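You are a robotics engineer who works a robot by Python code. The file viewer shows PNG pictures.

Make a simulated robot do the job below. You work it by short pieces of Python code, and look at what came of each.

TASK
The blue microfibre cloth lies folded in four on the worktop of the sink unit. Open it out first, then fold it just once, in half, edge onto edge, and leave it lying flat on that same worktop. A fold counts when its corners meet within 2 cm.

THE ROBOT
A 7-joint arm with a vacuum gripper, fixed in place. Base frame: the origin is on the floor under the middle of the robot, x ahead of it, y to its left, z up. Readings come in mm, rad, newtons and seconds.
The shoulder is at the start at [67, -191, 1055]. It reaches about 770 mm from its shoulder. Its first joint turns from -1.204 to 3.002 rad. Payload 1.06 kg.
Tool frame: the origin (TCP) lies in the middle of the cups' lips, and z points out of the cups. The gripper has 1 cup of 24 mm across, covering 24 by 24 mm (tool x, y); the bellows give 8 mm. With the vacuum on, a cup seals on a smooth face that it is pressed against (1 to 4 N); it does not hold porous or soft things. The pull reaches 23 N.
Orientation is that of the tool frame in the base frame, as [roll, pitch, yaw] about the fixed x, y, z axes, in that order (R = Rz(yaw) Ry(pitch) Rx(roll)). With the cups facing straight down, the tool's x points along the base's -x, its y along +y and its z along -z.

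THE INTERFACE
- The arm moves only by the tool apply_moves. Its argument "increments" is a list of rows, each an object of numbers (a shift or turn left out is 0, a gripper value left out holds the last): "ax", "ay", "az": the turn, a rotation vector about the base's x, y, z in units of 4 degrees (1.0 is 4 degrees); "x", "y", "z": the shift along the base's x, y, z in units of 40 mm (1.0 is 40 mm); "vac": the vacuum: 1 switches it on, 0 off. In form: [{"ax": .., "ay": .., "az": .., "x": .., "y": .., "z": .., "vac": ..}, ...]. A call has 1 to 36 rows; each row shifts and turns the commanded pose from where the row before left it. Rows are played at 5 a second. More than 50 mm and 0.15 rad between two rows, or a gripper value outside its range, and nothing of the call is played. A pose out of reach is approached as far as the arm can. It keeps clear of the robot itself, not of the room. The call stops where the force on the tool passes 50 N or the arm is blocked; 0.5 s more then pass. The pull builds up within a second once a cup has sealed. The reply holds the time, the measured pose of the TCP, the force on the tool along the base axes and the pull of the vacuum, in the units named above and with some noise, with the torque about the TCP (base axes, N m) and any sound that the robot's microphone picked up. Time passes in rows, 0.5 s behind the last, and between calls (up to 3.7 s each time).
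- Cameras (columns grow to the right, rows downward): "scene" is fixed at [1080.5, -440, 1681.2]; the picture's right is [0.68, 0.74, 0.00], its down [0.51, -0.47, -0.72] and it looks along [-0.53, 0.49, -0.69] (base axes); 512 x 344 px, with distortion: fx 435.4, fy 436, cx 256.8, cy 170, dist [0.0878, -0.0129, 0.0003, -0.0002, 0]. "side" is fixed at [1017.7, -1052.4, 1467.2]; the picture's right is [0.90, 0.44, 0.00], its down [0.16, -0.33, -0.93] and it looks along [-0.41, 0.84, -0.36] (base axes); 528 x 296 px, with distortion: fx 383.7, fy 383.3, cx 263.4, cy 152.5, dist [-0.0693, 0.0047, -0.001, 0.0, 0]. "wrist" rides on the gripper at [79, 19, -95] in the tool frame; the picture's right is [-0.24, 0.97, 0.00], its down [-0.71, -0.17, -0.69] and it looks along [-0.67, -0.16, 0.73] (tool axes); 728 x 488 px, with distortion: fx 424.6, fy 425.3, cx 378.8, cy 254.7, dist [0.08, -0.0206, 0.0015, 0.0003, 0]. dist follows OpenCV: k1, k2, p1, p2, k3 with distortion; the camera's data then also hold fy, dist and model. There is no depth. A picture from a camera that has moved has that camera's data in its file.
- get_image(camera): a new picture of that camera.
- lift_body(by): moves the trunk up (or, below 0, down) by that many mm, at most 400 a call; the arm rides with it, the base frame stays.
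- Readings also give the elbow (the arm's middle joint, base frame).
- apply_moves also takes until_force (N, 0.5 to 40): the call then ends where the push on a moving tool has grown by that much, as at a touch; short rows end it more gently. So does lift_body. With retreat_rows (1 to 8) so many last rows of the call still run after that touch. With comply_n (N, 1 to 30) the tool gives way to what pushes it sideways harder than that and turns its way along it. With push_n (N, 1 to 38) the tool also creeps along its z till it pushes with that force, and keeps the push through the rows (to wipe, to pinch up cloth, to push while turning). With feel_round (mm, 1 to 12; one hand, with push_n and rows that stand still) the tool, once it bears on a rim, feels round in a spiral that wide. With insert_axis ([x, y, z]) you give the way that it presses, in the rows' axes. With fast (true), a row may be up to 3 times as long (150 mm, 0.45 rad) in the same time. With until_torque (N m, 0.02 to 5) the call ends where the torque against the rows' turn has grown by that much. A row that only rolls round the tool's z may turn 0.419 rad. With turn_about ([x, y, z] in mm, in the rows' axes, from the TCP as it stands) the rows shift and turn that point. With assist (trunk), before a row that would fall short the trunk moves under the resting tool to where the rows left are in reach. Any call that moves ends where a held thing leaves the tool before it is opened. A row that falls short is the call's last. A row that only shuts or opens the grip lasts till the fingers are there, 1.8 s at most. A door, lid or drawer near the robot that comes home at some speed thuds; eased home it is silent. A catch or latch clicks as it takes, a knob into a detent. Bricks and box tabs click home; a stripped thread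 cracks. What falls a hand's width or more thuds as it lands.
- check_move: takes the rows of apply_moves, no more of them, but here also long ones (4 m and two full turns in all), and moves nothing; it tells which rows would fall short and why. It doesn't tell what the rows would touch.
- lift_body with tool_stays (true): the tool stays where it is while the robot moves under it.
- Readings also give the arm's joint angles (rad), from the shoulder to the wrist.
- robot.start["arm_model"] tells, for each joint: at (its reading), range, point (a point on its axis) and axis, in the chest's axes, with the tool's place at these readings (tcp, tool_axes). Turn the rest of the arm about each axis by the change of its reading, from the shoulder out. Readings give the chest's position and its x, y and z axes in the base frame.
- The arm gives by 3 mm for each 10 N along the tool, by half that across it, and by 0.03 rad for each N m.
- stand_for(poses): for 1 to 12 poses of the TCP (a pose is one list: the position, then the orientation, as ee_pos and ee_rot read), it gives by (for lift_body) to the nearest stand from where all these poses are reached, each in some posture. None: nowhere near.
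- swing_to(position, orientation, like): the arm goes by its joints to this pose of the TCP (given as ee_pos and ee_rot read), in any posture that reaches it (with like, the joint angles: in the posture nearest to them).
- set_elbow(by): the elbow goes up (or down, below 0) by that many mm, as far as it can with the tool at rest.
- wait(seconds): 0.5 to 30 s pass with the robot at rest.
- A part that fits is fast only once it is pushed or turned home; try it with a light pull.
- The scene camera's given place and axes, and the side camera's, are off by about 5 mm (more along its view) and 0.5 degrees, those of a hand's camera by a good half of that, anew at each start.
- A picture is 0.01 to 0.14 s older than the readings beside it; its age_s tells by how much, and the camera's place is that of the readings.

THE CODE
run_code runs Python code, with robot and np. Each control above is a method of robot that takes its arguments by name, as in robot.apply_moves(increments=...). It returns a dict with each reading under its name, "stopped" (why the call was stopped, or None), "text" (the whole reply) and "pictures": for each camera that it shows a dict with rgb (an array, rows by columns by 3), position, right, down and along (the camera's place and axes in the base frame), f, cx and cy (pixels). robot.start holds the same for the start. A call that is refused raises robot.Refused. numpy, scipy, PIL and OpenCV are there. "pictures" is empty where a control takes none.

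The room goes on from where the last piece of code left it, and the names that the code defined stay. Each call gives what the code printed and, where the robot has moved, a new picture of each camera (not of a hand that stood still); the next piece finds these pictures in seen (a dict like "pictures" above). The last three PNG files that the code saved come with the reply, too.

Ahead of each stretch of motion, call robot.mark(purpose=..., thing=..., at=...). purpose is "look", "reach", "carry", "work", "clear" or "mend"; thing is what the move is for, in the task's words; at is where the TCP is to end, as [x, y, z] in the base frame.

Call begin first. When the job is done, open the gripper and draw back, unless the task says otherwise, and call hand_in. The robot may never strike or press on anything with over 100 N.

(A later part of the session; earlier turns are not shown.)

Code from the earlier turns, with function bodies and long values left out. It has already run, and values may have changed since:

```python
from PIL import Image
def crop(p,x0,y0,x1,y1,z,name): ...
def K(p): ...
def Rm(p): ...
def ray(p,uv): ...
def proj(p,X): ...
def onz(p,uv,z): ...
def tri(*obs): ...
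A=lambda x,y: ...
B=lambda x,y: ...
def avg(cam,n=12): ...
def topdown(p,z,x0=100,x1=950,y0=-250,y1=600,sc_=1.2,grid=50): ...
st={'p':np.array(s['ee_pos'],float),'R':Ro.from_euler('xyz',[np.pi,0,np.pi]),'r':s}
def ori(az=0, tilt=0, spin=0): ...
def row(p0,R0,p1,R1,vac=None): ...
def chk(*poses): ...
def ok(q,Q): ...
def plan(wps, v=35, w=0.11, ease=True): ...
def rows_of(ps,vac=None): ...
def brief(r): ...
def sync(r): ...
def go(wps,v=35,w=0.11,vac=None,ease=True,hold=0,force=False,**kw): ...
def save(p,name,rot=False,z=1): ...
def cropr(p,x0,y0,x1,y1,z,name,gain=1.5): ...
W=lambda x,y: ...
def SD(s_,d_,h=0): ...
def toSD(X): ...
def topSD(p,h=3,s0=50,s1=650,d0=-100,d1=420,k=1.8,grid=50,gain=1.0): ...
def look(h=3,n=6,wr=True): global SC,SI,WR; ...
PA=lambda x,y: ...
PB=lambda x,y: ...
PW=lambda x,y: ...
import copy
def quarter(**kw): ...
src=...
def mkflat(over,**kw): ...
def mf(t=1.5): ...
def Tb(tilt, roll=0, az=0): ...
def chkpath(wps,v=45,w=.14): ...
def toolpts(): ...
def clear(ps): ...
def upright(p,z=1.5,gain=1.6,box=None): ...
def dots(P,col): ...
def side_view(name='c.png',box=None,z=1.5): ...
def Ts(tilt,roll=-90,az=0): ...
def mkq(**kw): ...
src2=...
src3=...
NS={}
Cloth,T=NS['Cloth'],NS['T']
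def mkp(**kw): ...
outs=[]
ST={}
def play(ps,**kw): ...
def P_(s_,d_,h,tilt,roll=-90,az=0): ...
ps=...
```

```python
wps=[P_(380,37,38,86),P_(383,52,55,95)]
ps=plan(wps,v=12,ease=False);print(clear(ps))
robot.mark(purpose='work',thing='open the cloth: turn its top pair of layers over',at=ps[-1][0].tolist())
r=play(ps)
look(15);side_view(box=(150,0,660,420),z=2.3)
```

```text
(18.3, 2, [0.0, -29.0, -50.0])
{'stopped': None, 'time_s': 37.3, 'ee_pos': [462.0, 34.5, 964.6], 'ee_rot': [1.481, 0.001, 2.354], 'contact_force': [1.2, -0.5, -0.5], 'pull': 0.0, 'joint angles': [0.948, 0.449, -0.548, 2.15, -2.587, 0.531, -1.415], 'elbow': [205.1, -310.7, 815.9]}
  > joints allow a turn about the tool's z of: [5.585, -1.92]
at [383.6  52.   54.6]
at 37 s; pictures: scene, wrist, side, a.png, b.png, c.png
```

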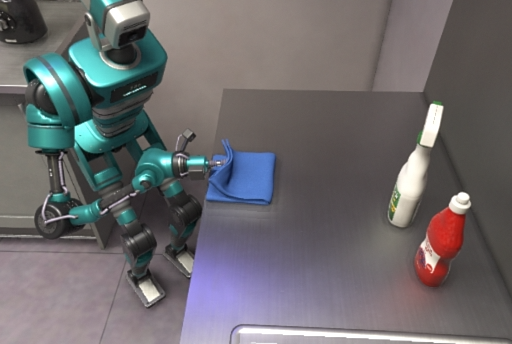

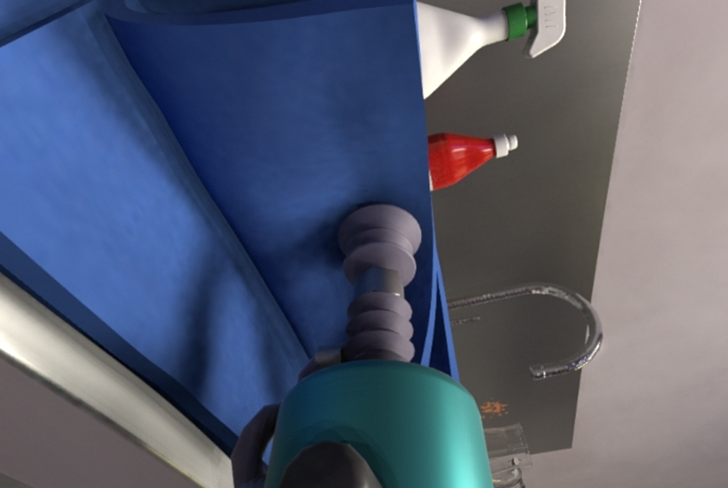

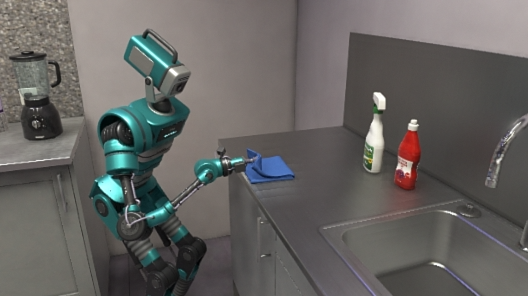

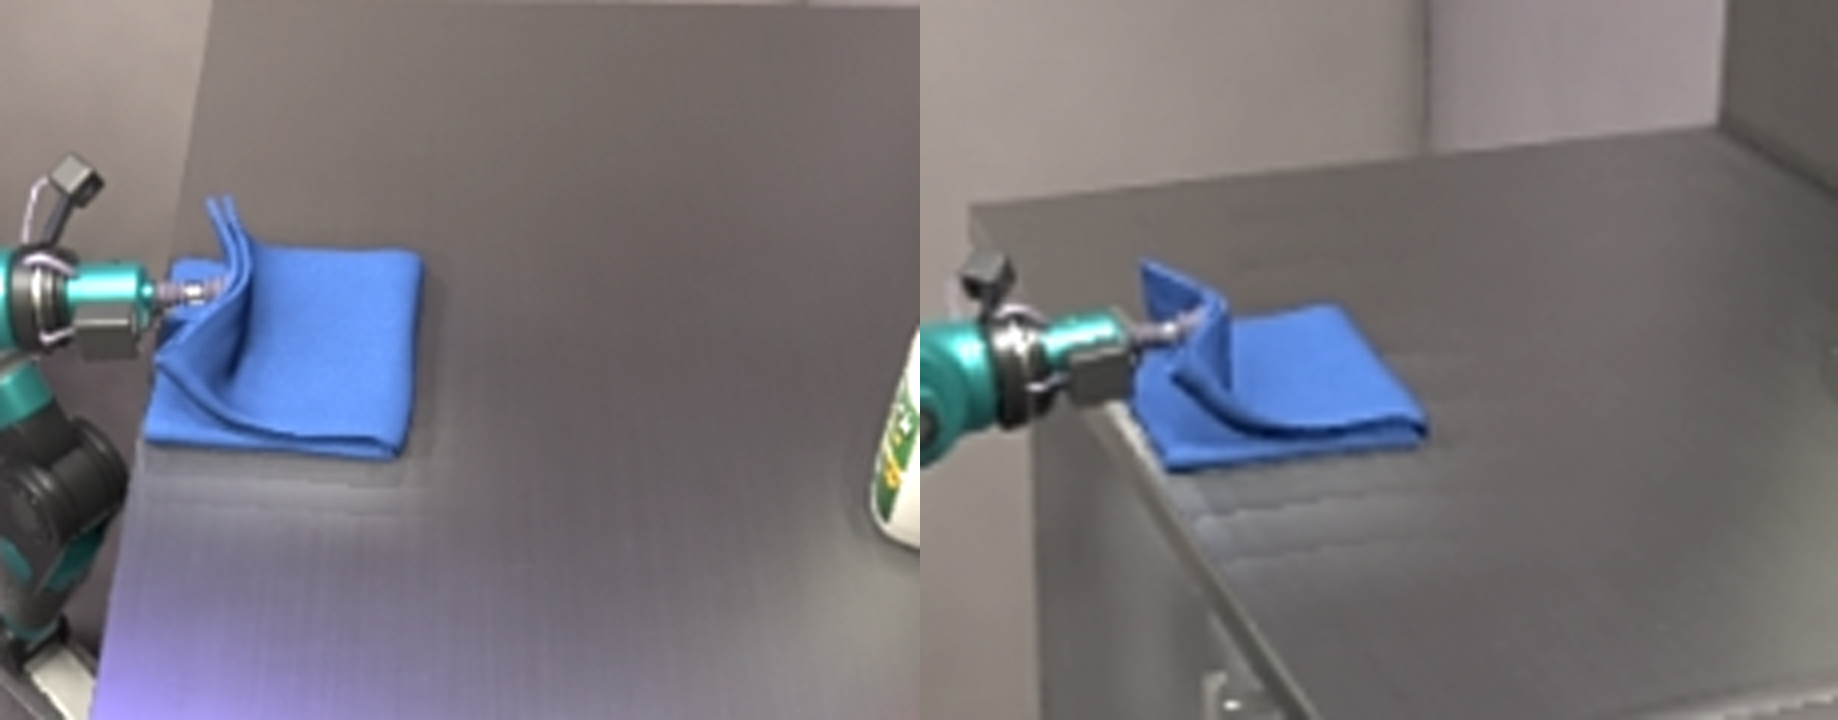

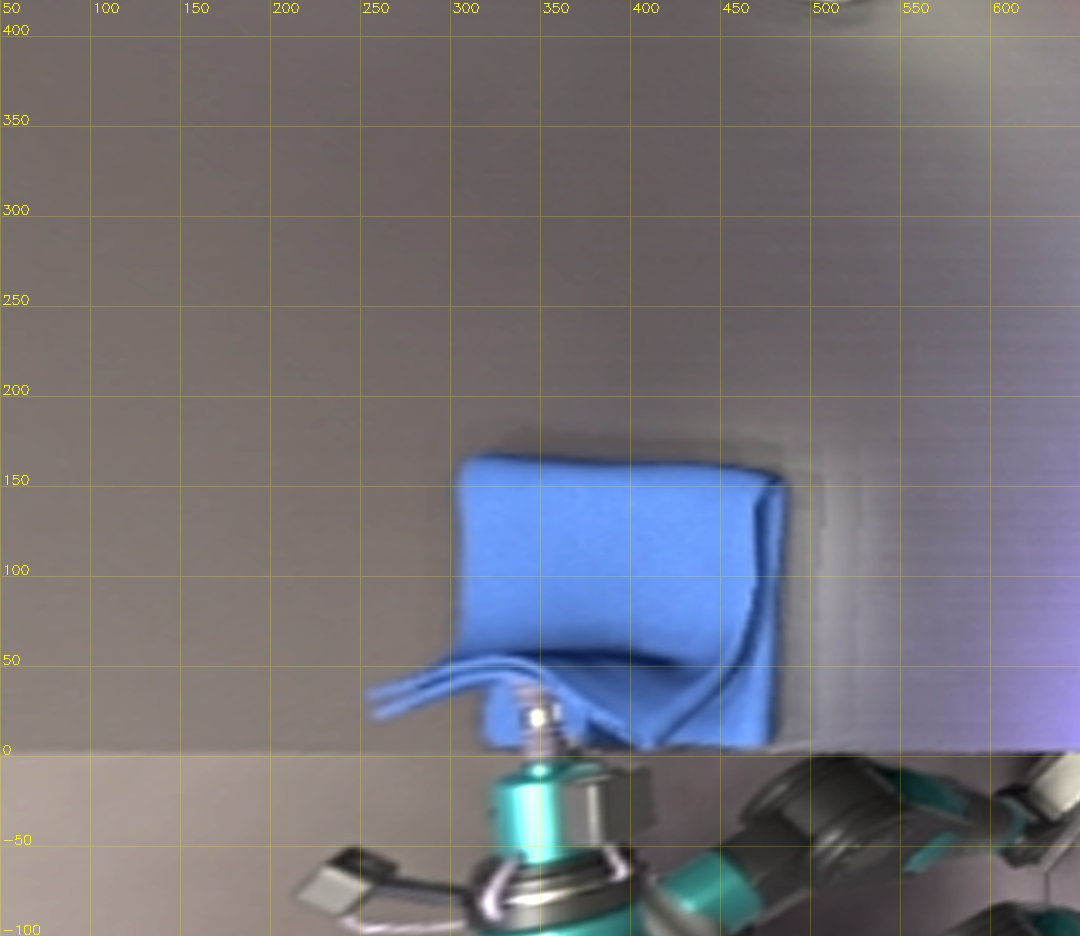

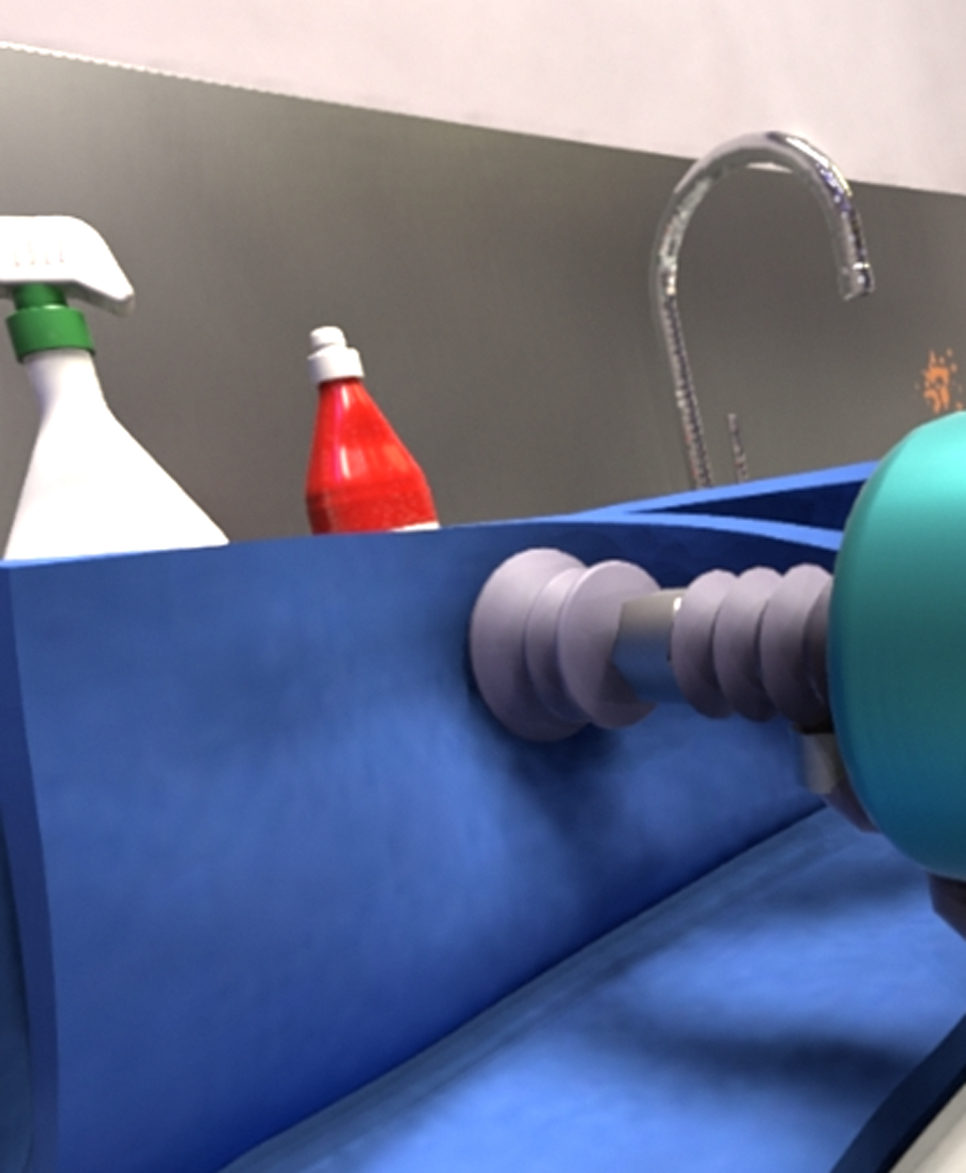

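```python
wps=[P_(384,84,81,100)]
ps=plan(wps,v=14,ease=False);print(clear(ps))
robot.mark(purpose='work',thing='open the cloth: turn its top pair of layers over',at=ps[-1][0].tolist())
r=play(ps)
look(15);side_view(box=(100,0,660,440),z=2.1)
```

```text
(26.3, 1, [-0.0, -36.0, -90.0])
{'stopped': None, 'time_s': 38.3, 'ee_pos': [486.0, 55.6, 991.6], 'ee_rot': [1.391, 0.006, 2.354], 'contact_force': [0.7, 0.0, -0.3], 'pull': 0.1, 'joint angles': [1.035, 0.356, -0.572, 2.044, -2.609, 0.466, -1.431], 'elbow': [229.3, -286.0, 818.9]}
  > joints allow a turn about the tool's z of: [5.585, -1.92]
at [385.7  83.9  81.6]
at 38 s; pictures: scene, wrist, side, a.png, b.png, c.png
```

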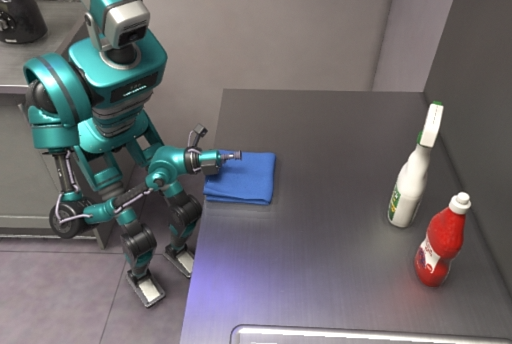

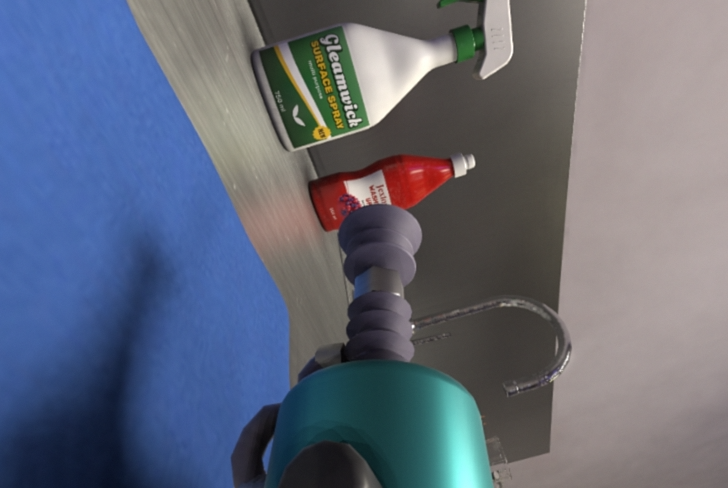

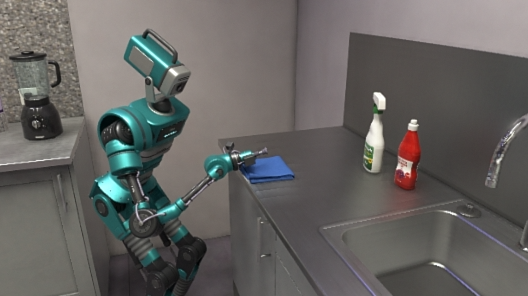

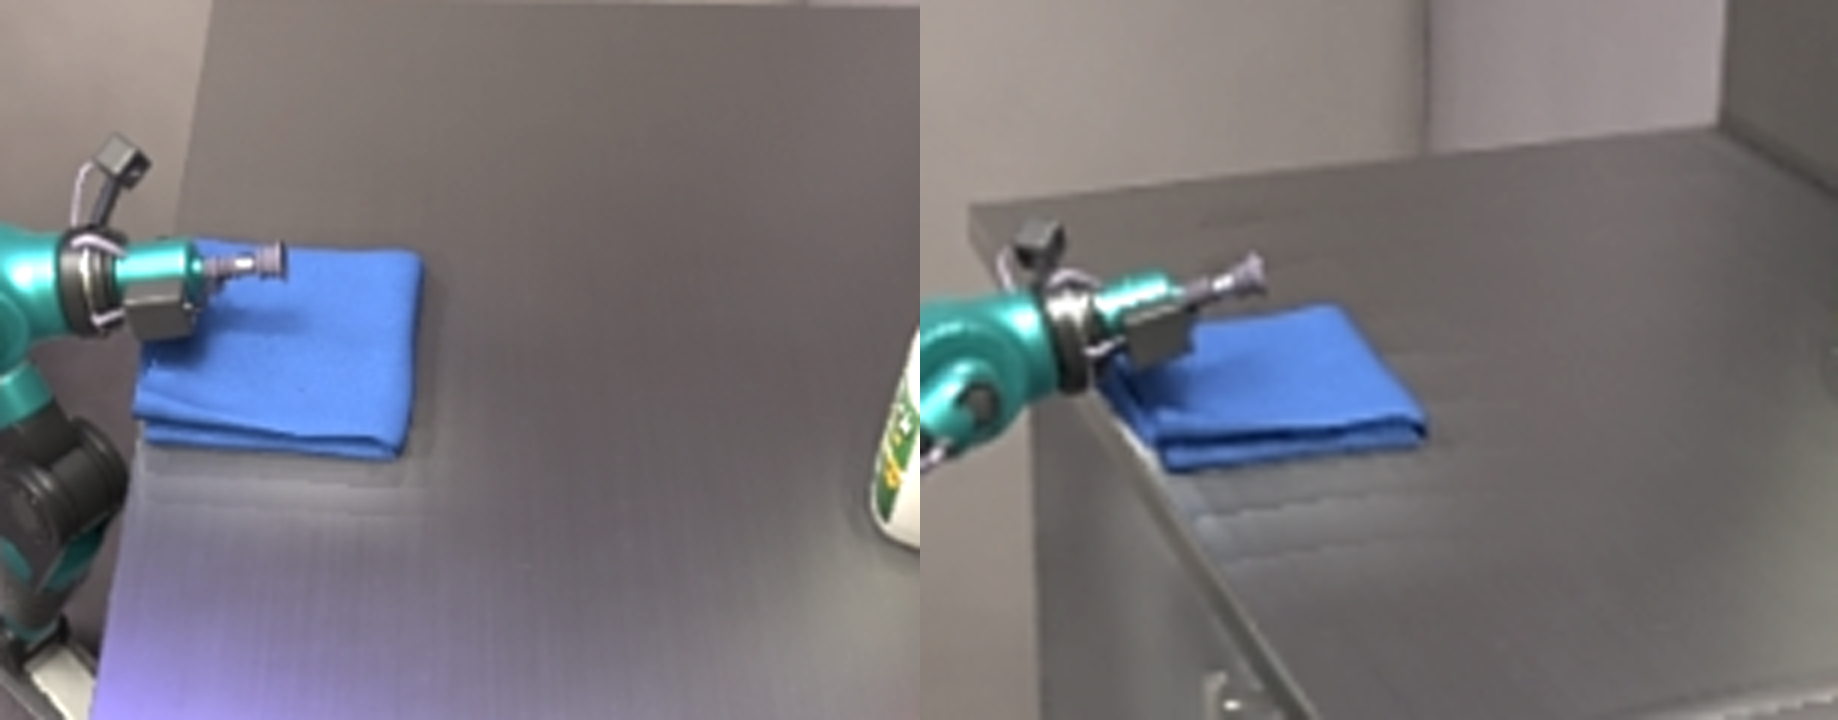

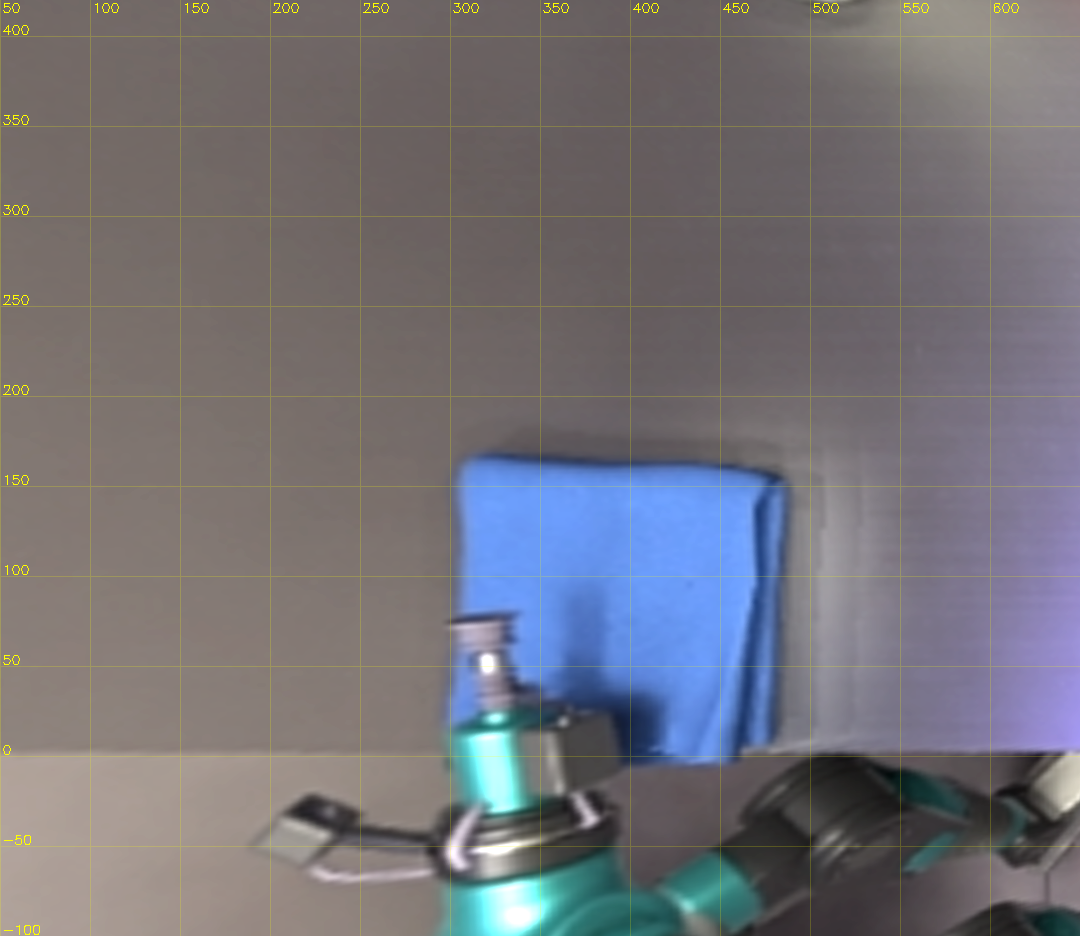

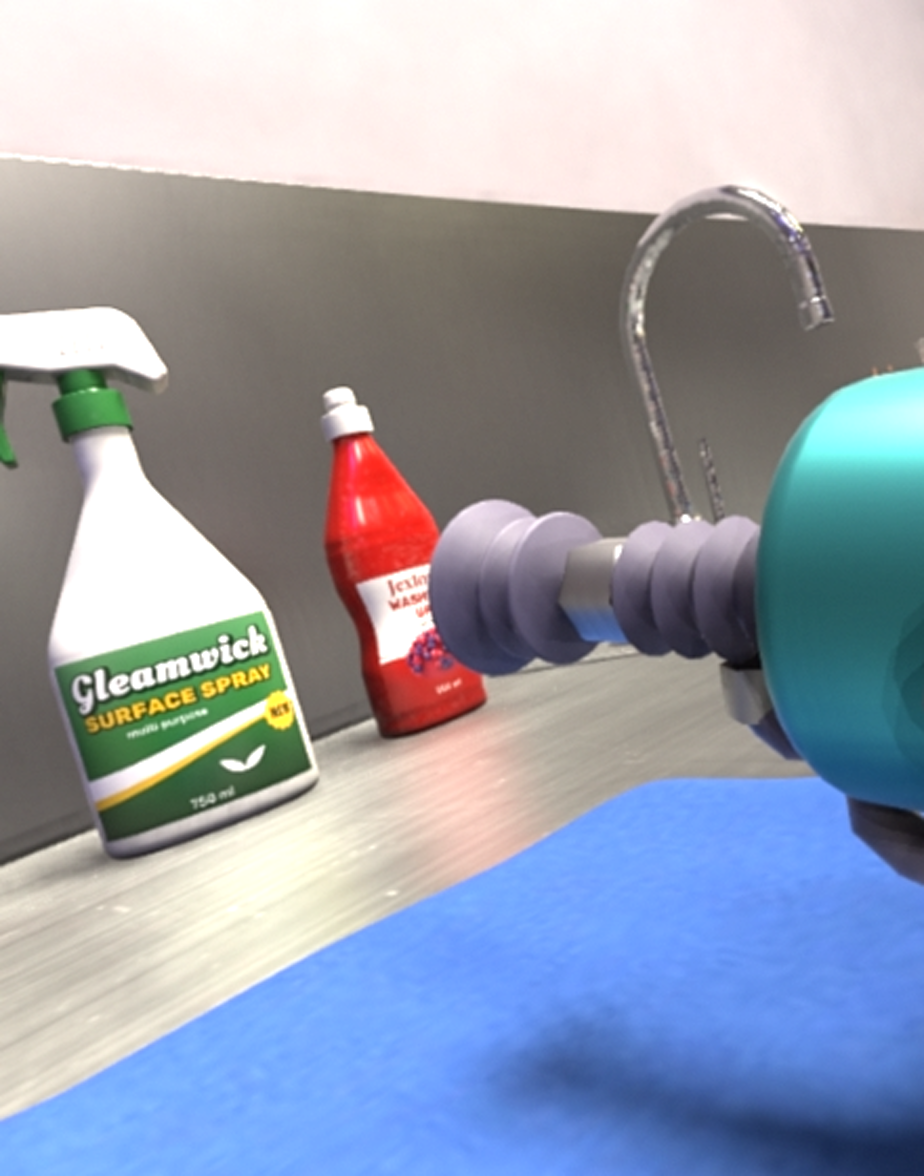

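```python
wps=[P_(386,10,66,92),P_(388,-32,35,88),P_(388,-34,2,86)]
ps=plan(wps,v=35);print(clear(ps))
robot.mark(purpose='mend',thing='top pair of layers of the cloth, which slid off',at=ps[-1][0].tolist())
r=play(ps)
look(15);side_view(box=(200,0,660,400),z=2.5)
```

```text
(33.6, 0, [-0.0, -36.0, -90.0])
{'stopped': None, 'time_s': 39.9, 'ee_pos': [405.9, -31.3, 911.1], 'ee_rot': [1.638, 0.006, 2.355], 'contact_force': [0.4, 0.1, 1.0], 'pull': 0.1, 'joint angles': [0.698, 0.749, -0.445, 2.339, -2.489, 0.497, -1.401], 'elbow': [132.3, -389.2, 834.9]}
  > joints allow a turn about the tool's z of: [5.585, -2.094]
at [390.5 -34.2   1.1]
at 40 s; pictures: scene, wrist, side, a.png, b.png, c.png
```

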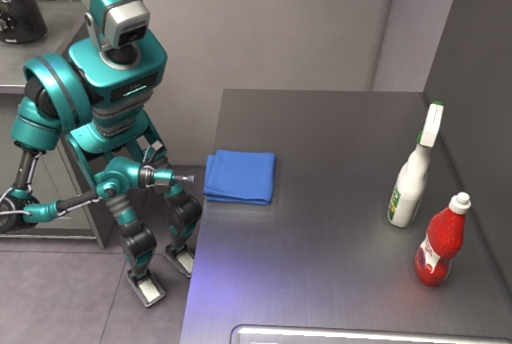

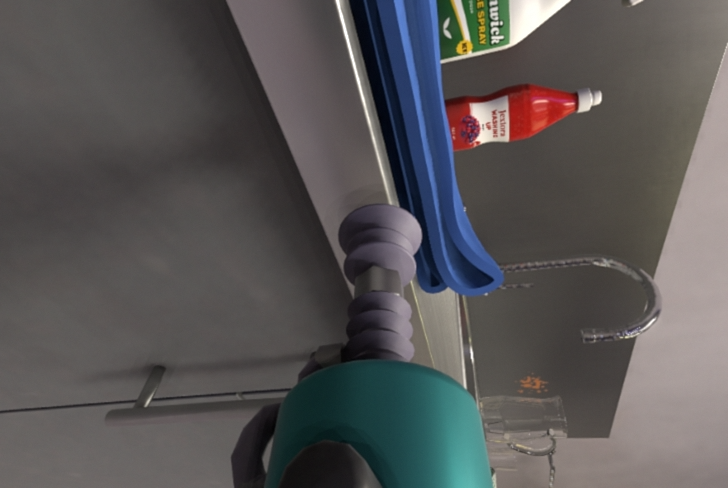

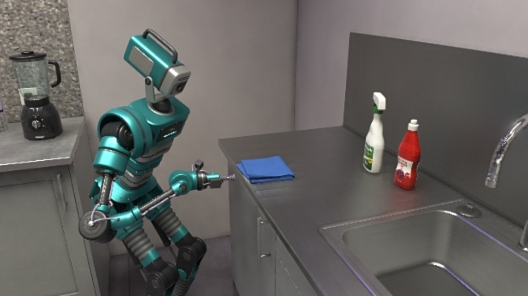

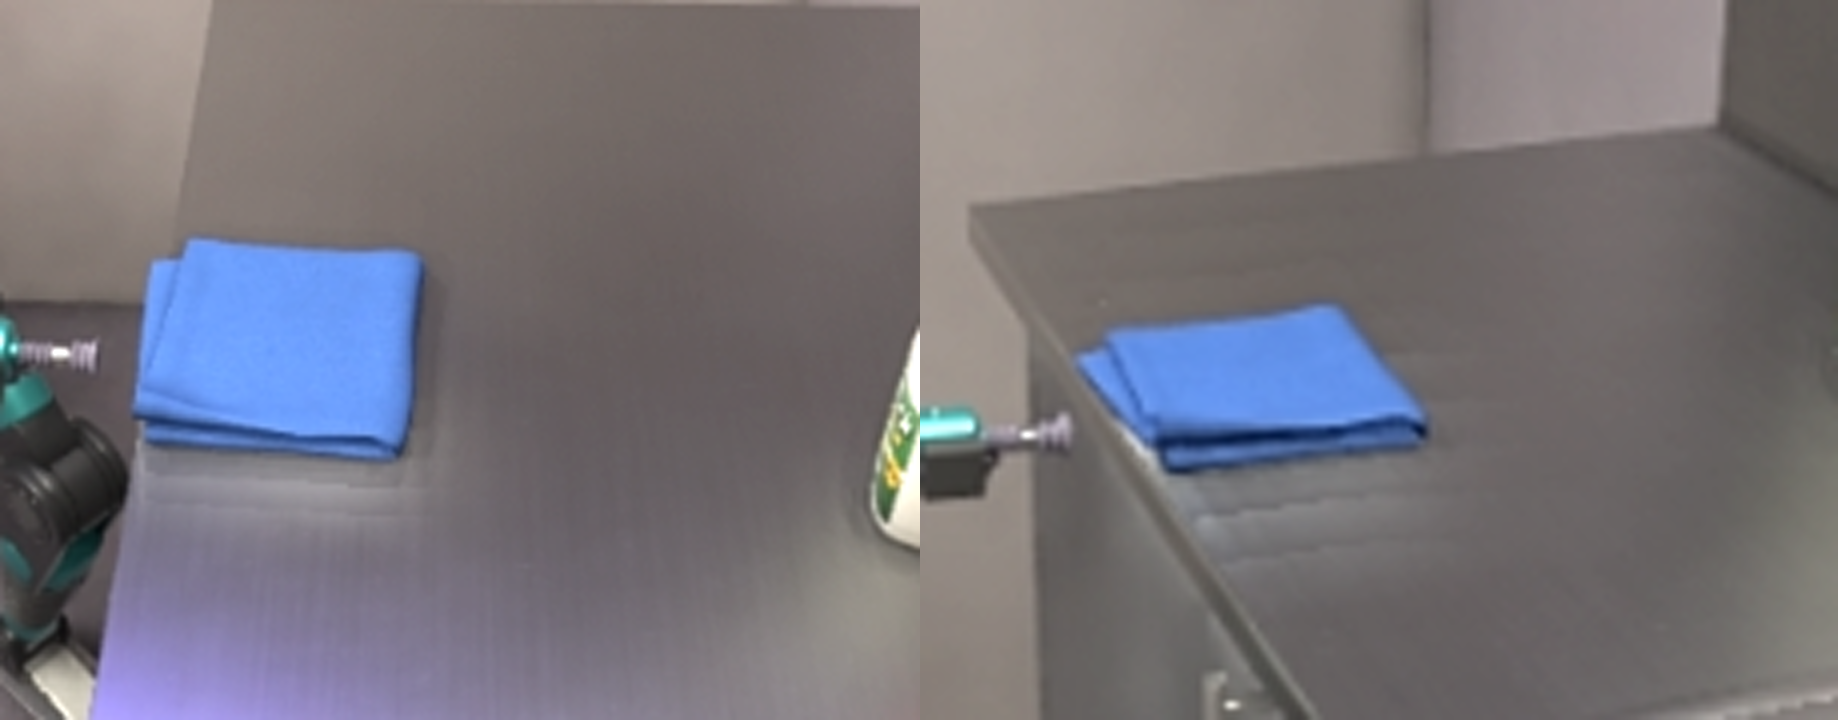

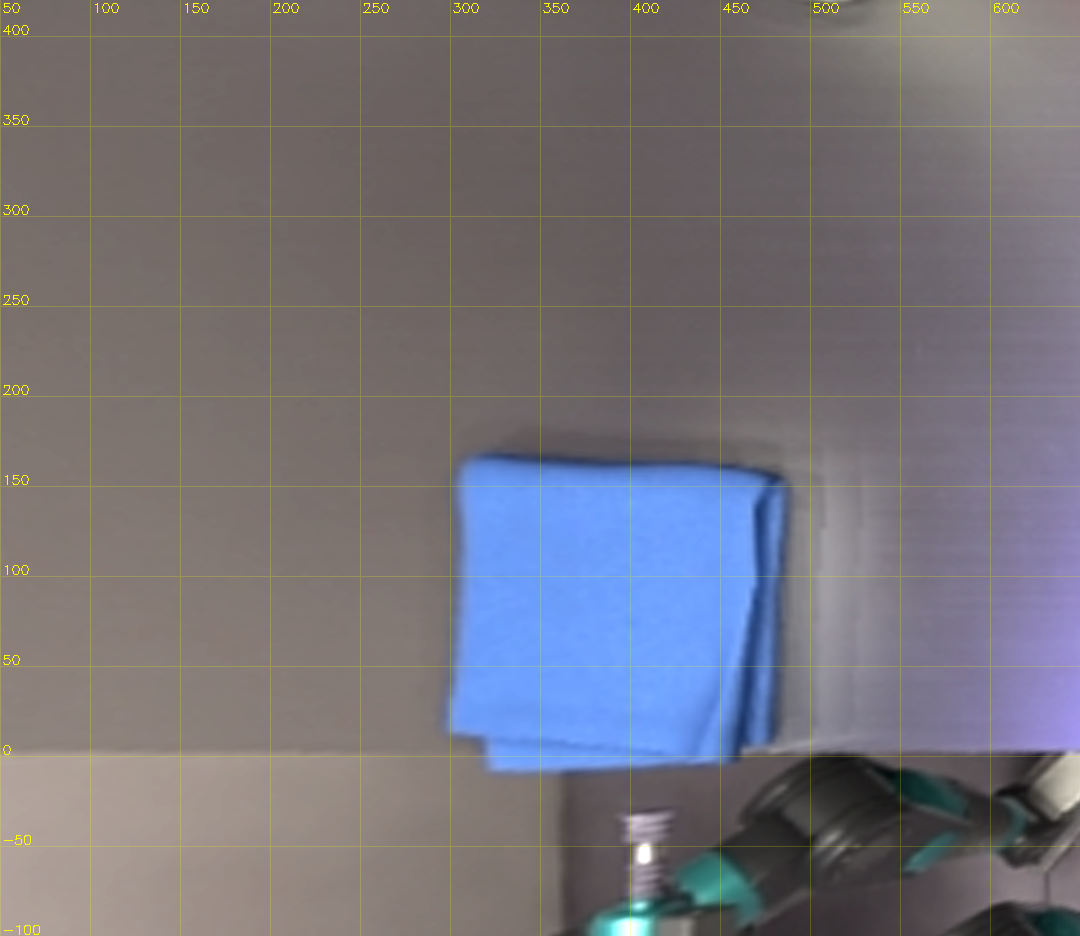

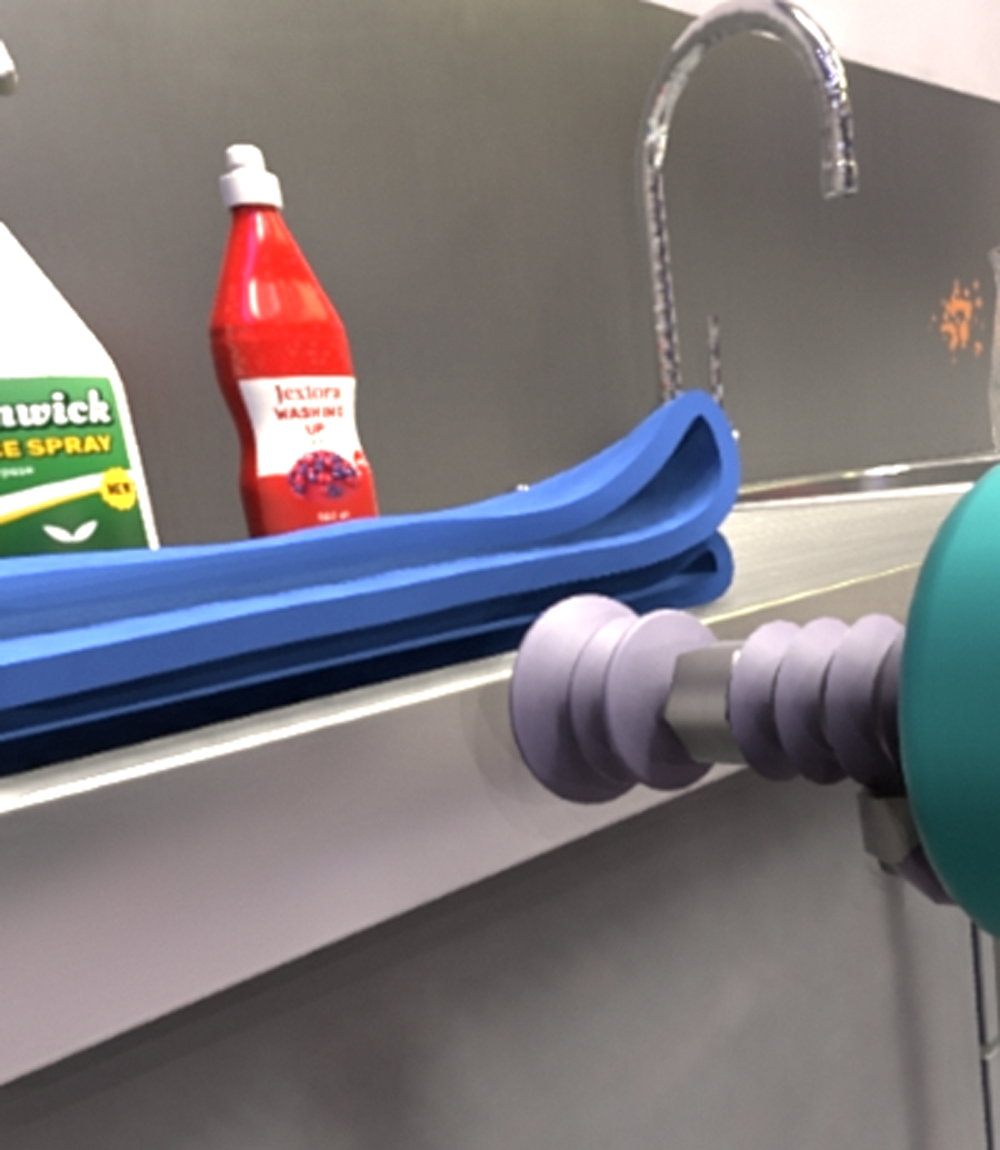

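```python
S_=398
wps=[P_(S_,-18,-7,74),P_(S_,-4.5,-7,70),P_(S_,-1.5,0,70),P_(S_,2.5,11,70),P_(S_,8,21,72),P_(S_,21,30,80),P_(S_,37,41,88)]
ps=plan(wps,v=9,ease=False);print(clear(ps),len(ps))
robot.mark(purpose='work',thing='open the cloth: turn its top pair of layers over',at=ps[-1][0].tolist())
r=play(ps)
look(15);side_view(box=(150,0,660,420),z=2.3)
```

```text
(2.6, 4, [-12.0, 0.0, 0.0]) 12
{'stopped': None, 'time_s': 42.6, 'ee_pos': [461.0, 13.4, 949.8], 'ee_rot': [1.606, 0.007, 2.354], 'contact_force': [0.7, -0.2, -0.4], 'pull': 0.1, 'joint angles': [0.96, 0.531, -0.527, 2.173, -2.491, 0.634, -1.433], 'elbow': [202.9, -334.1, 827.0]}
  > joints allow a turn about the tool's z of: [5.411, -2.269]
at [397.8  36.3  39.8]
at 43 s; pictures: scene, wrist, side, a.png, b.png, c.png
```

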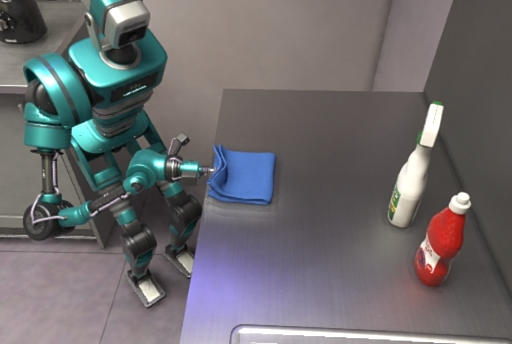

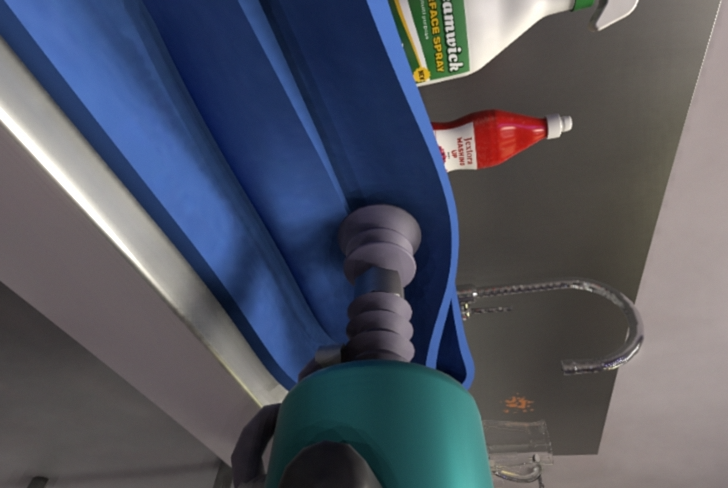

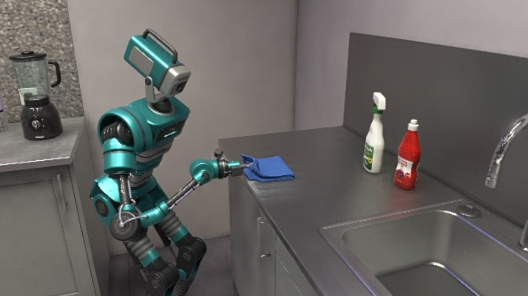

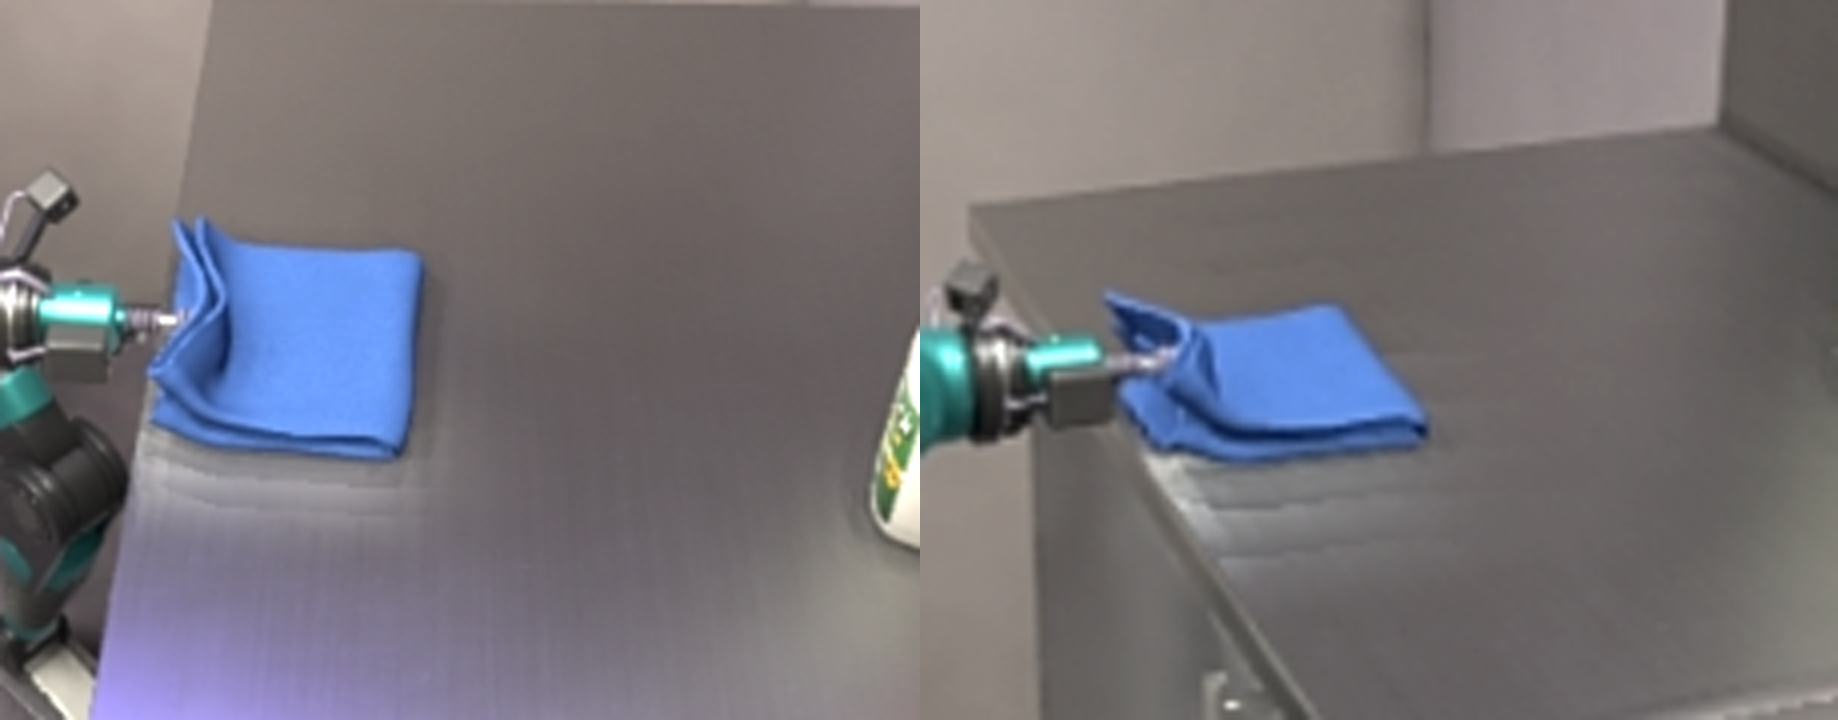

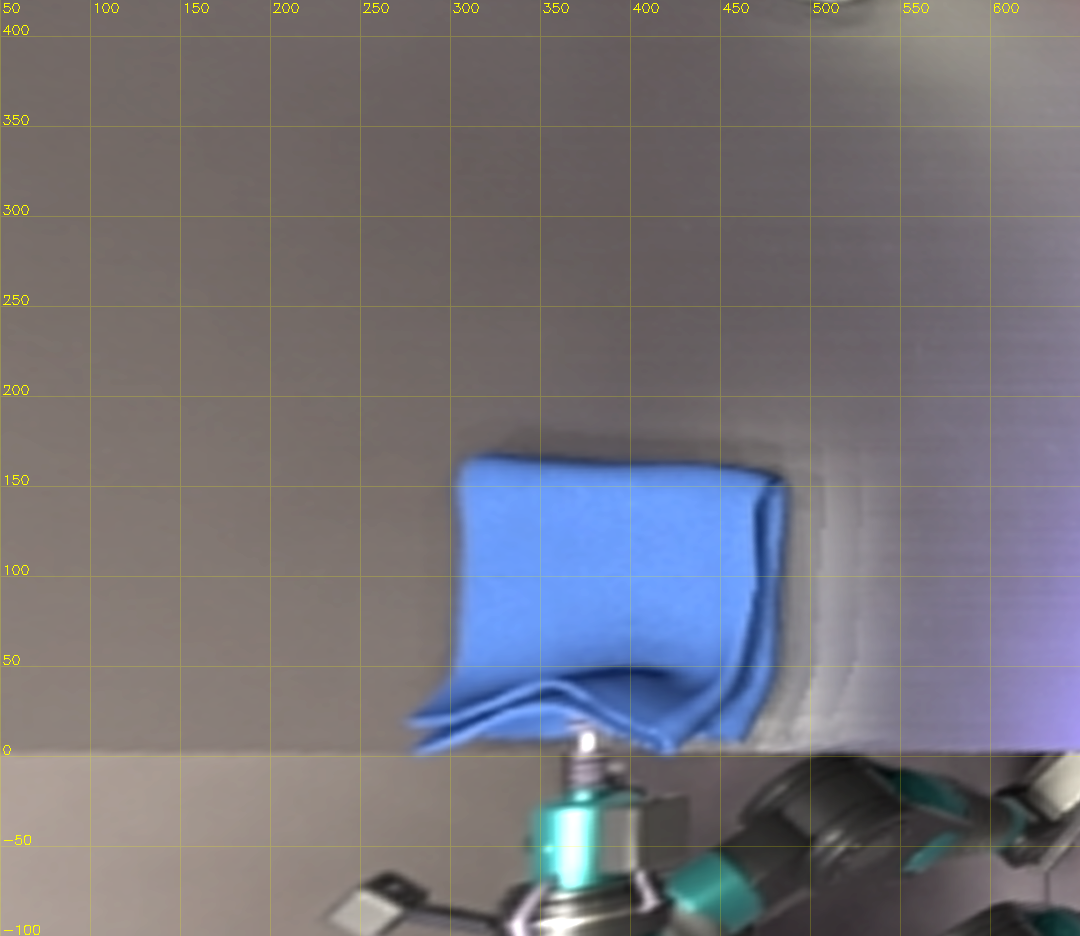

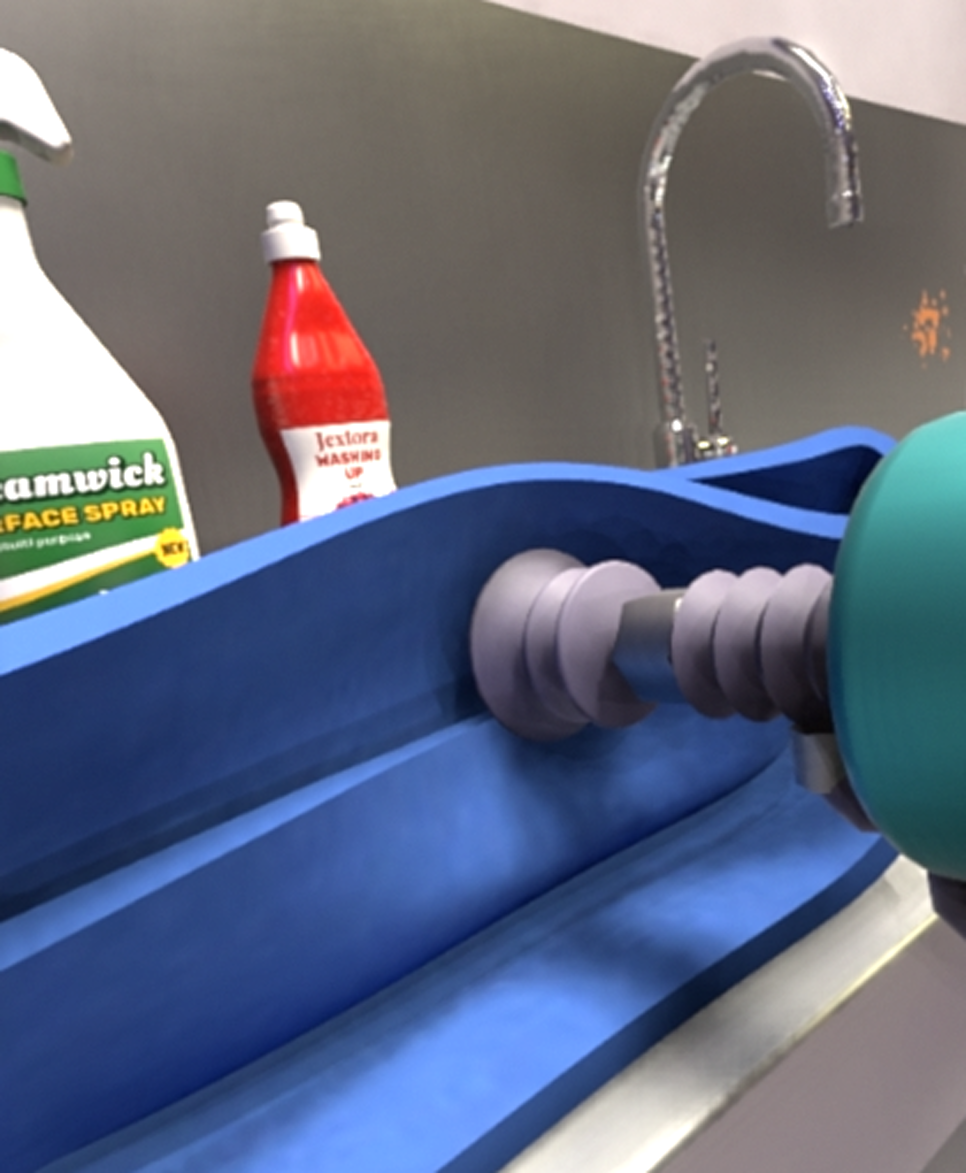

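```python
wps=[P_(S_,29,45.5,64)]
ps=plan(wps,v=9,w=.11,ease=False);print(clear(ps),len(ps))
robot.mark(purpose='mend',thing='let the third layer of the cloth drop off the cup',at=ps[-1][0].tolist())
r=play(ps)
look(15);side_view(box=(150,0,660,420),z=2.3)
```

```text
(28.2, 0, [0.0, -29.0, -50.0]) 4
{'stopped': None, 'time_s': 44.0, 'ee_pos': [455.8, 7.9, 953.2], 'ee_rot': [2.017, 0.003, 2.357], 'contact_force': [0.0, 0.4, -0.5], 'pull': 0.0, 'joint angles': [1.227, 0.497, -0.55, 2.178, -2.344, 1.232, -1.337], 'elbow': [261.9, -323.7, 865.7]}
  > joints allow a turn about the tool's z of: [5.236, -3.491]
at [398.   28.8  43.2]
at 44 s; pictures: scene, wrist, side, a.png, b.png, c.png
```

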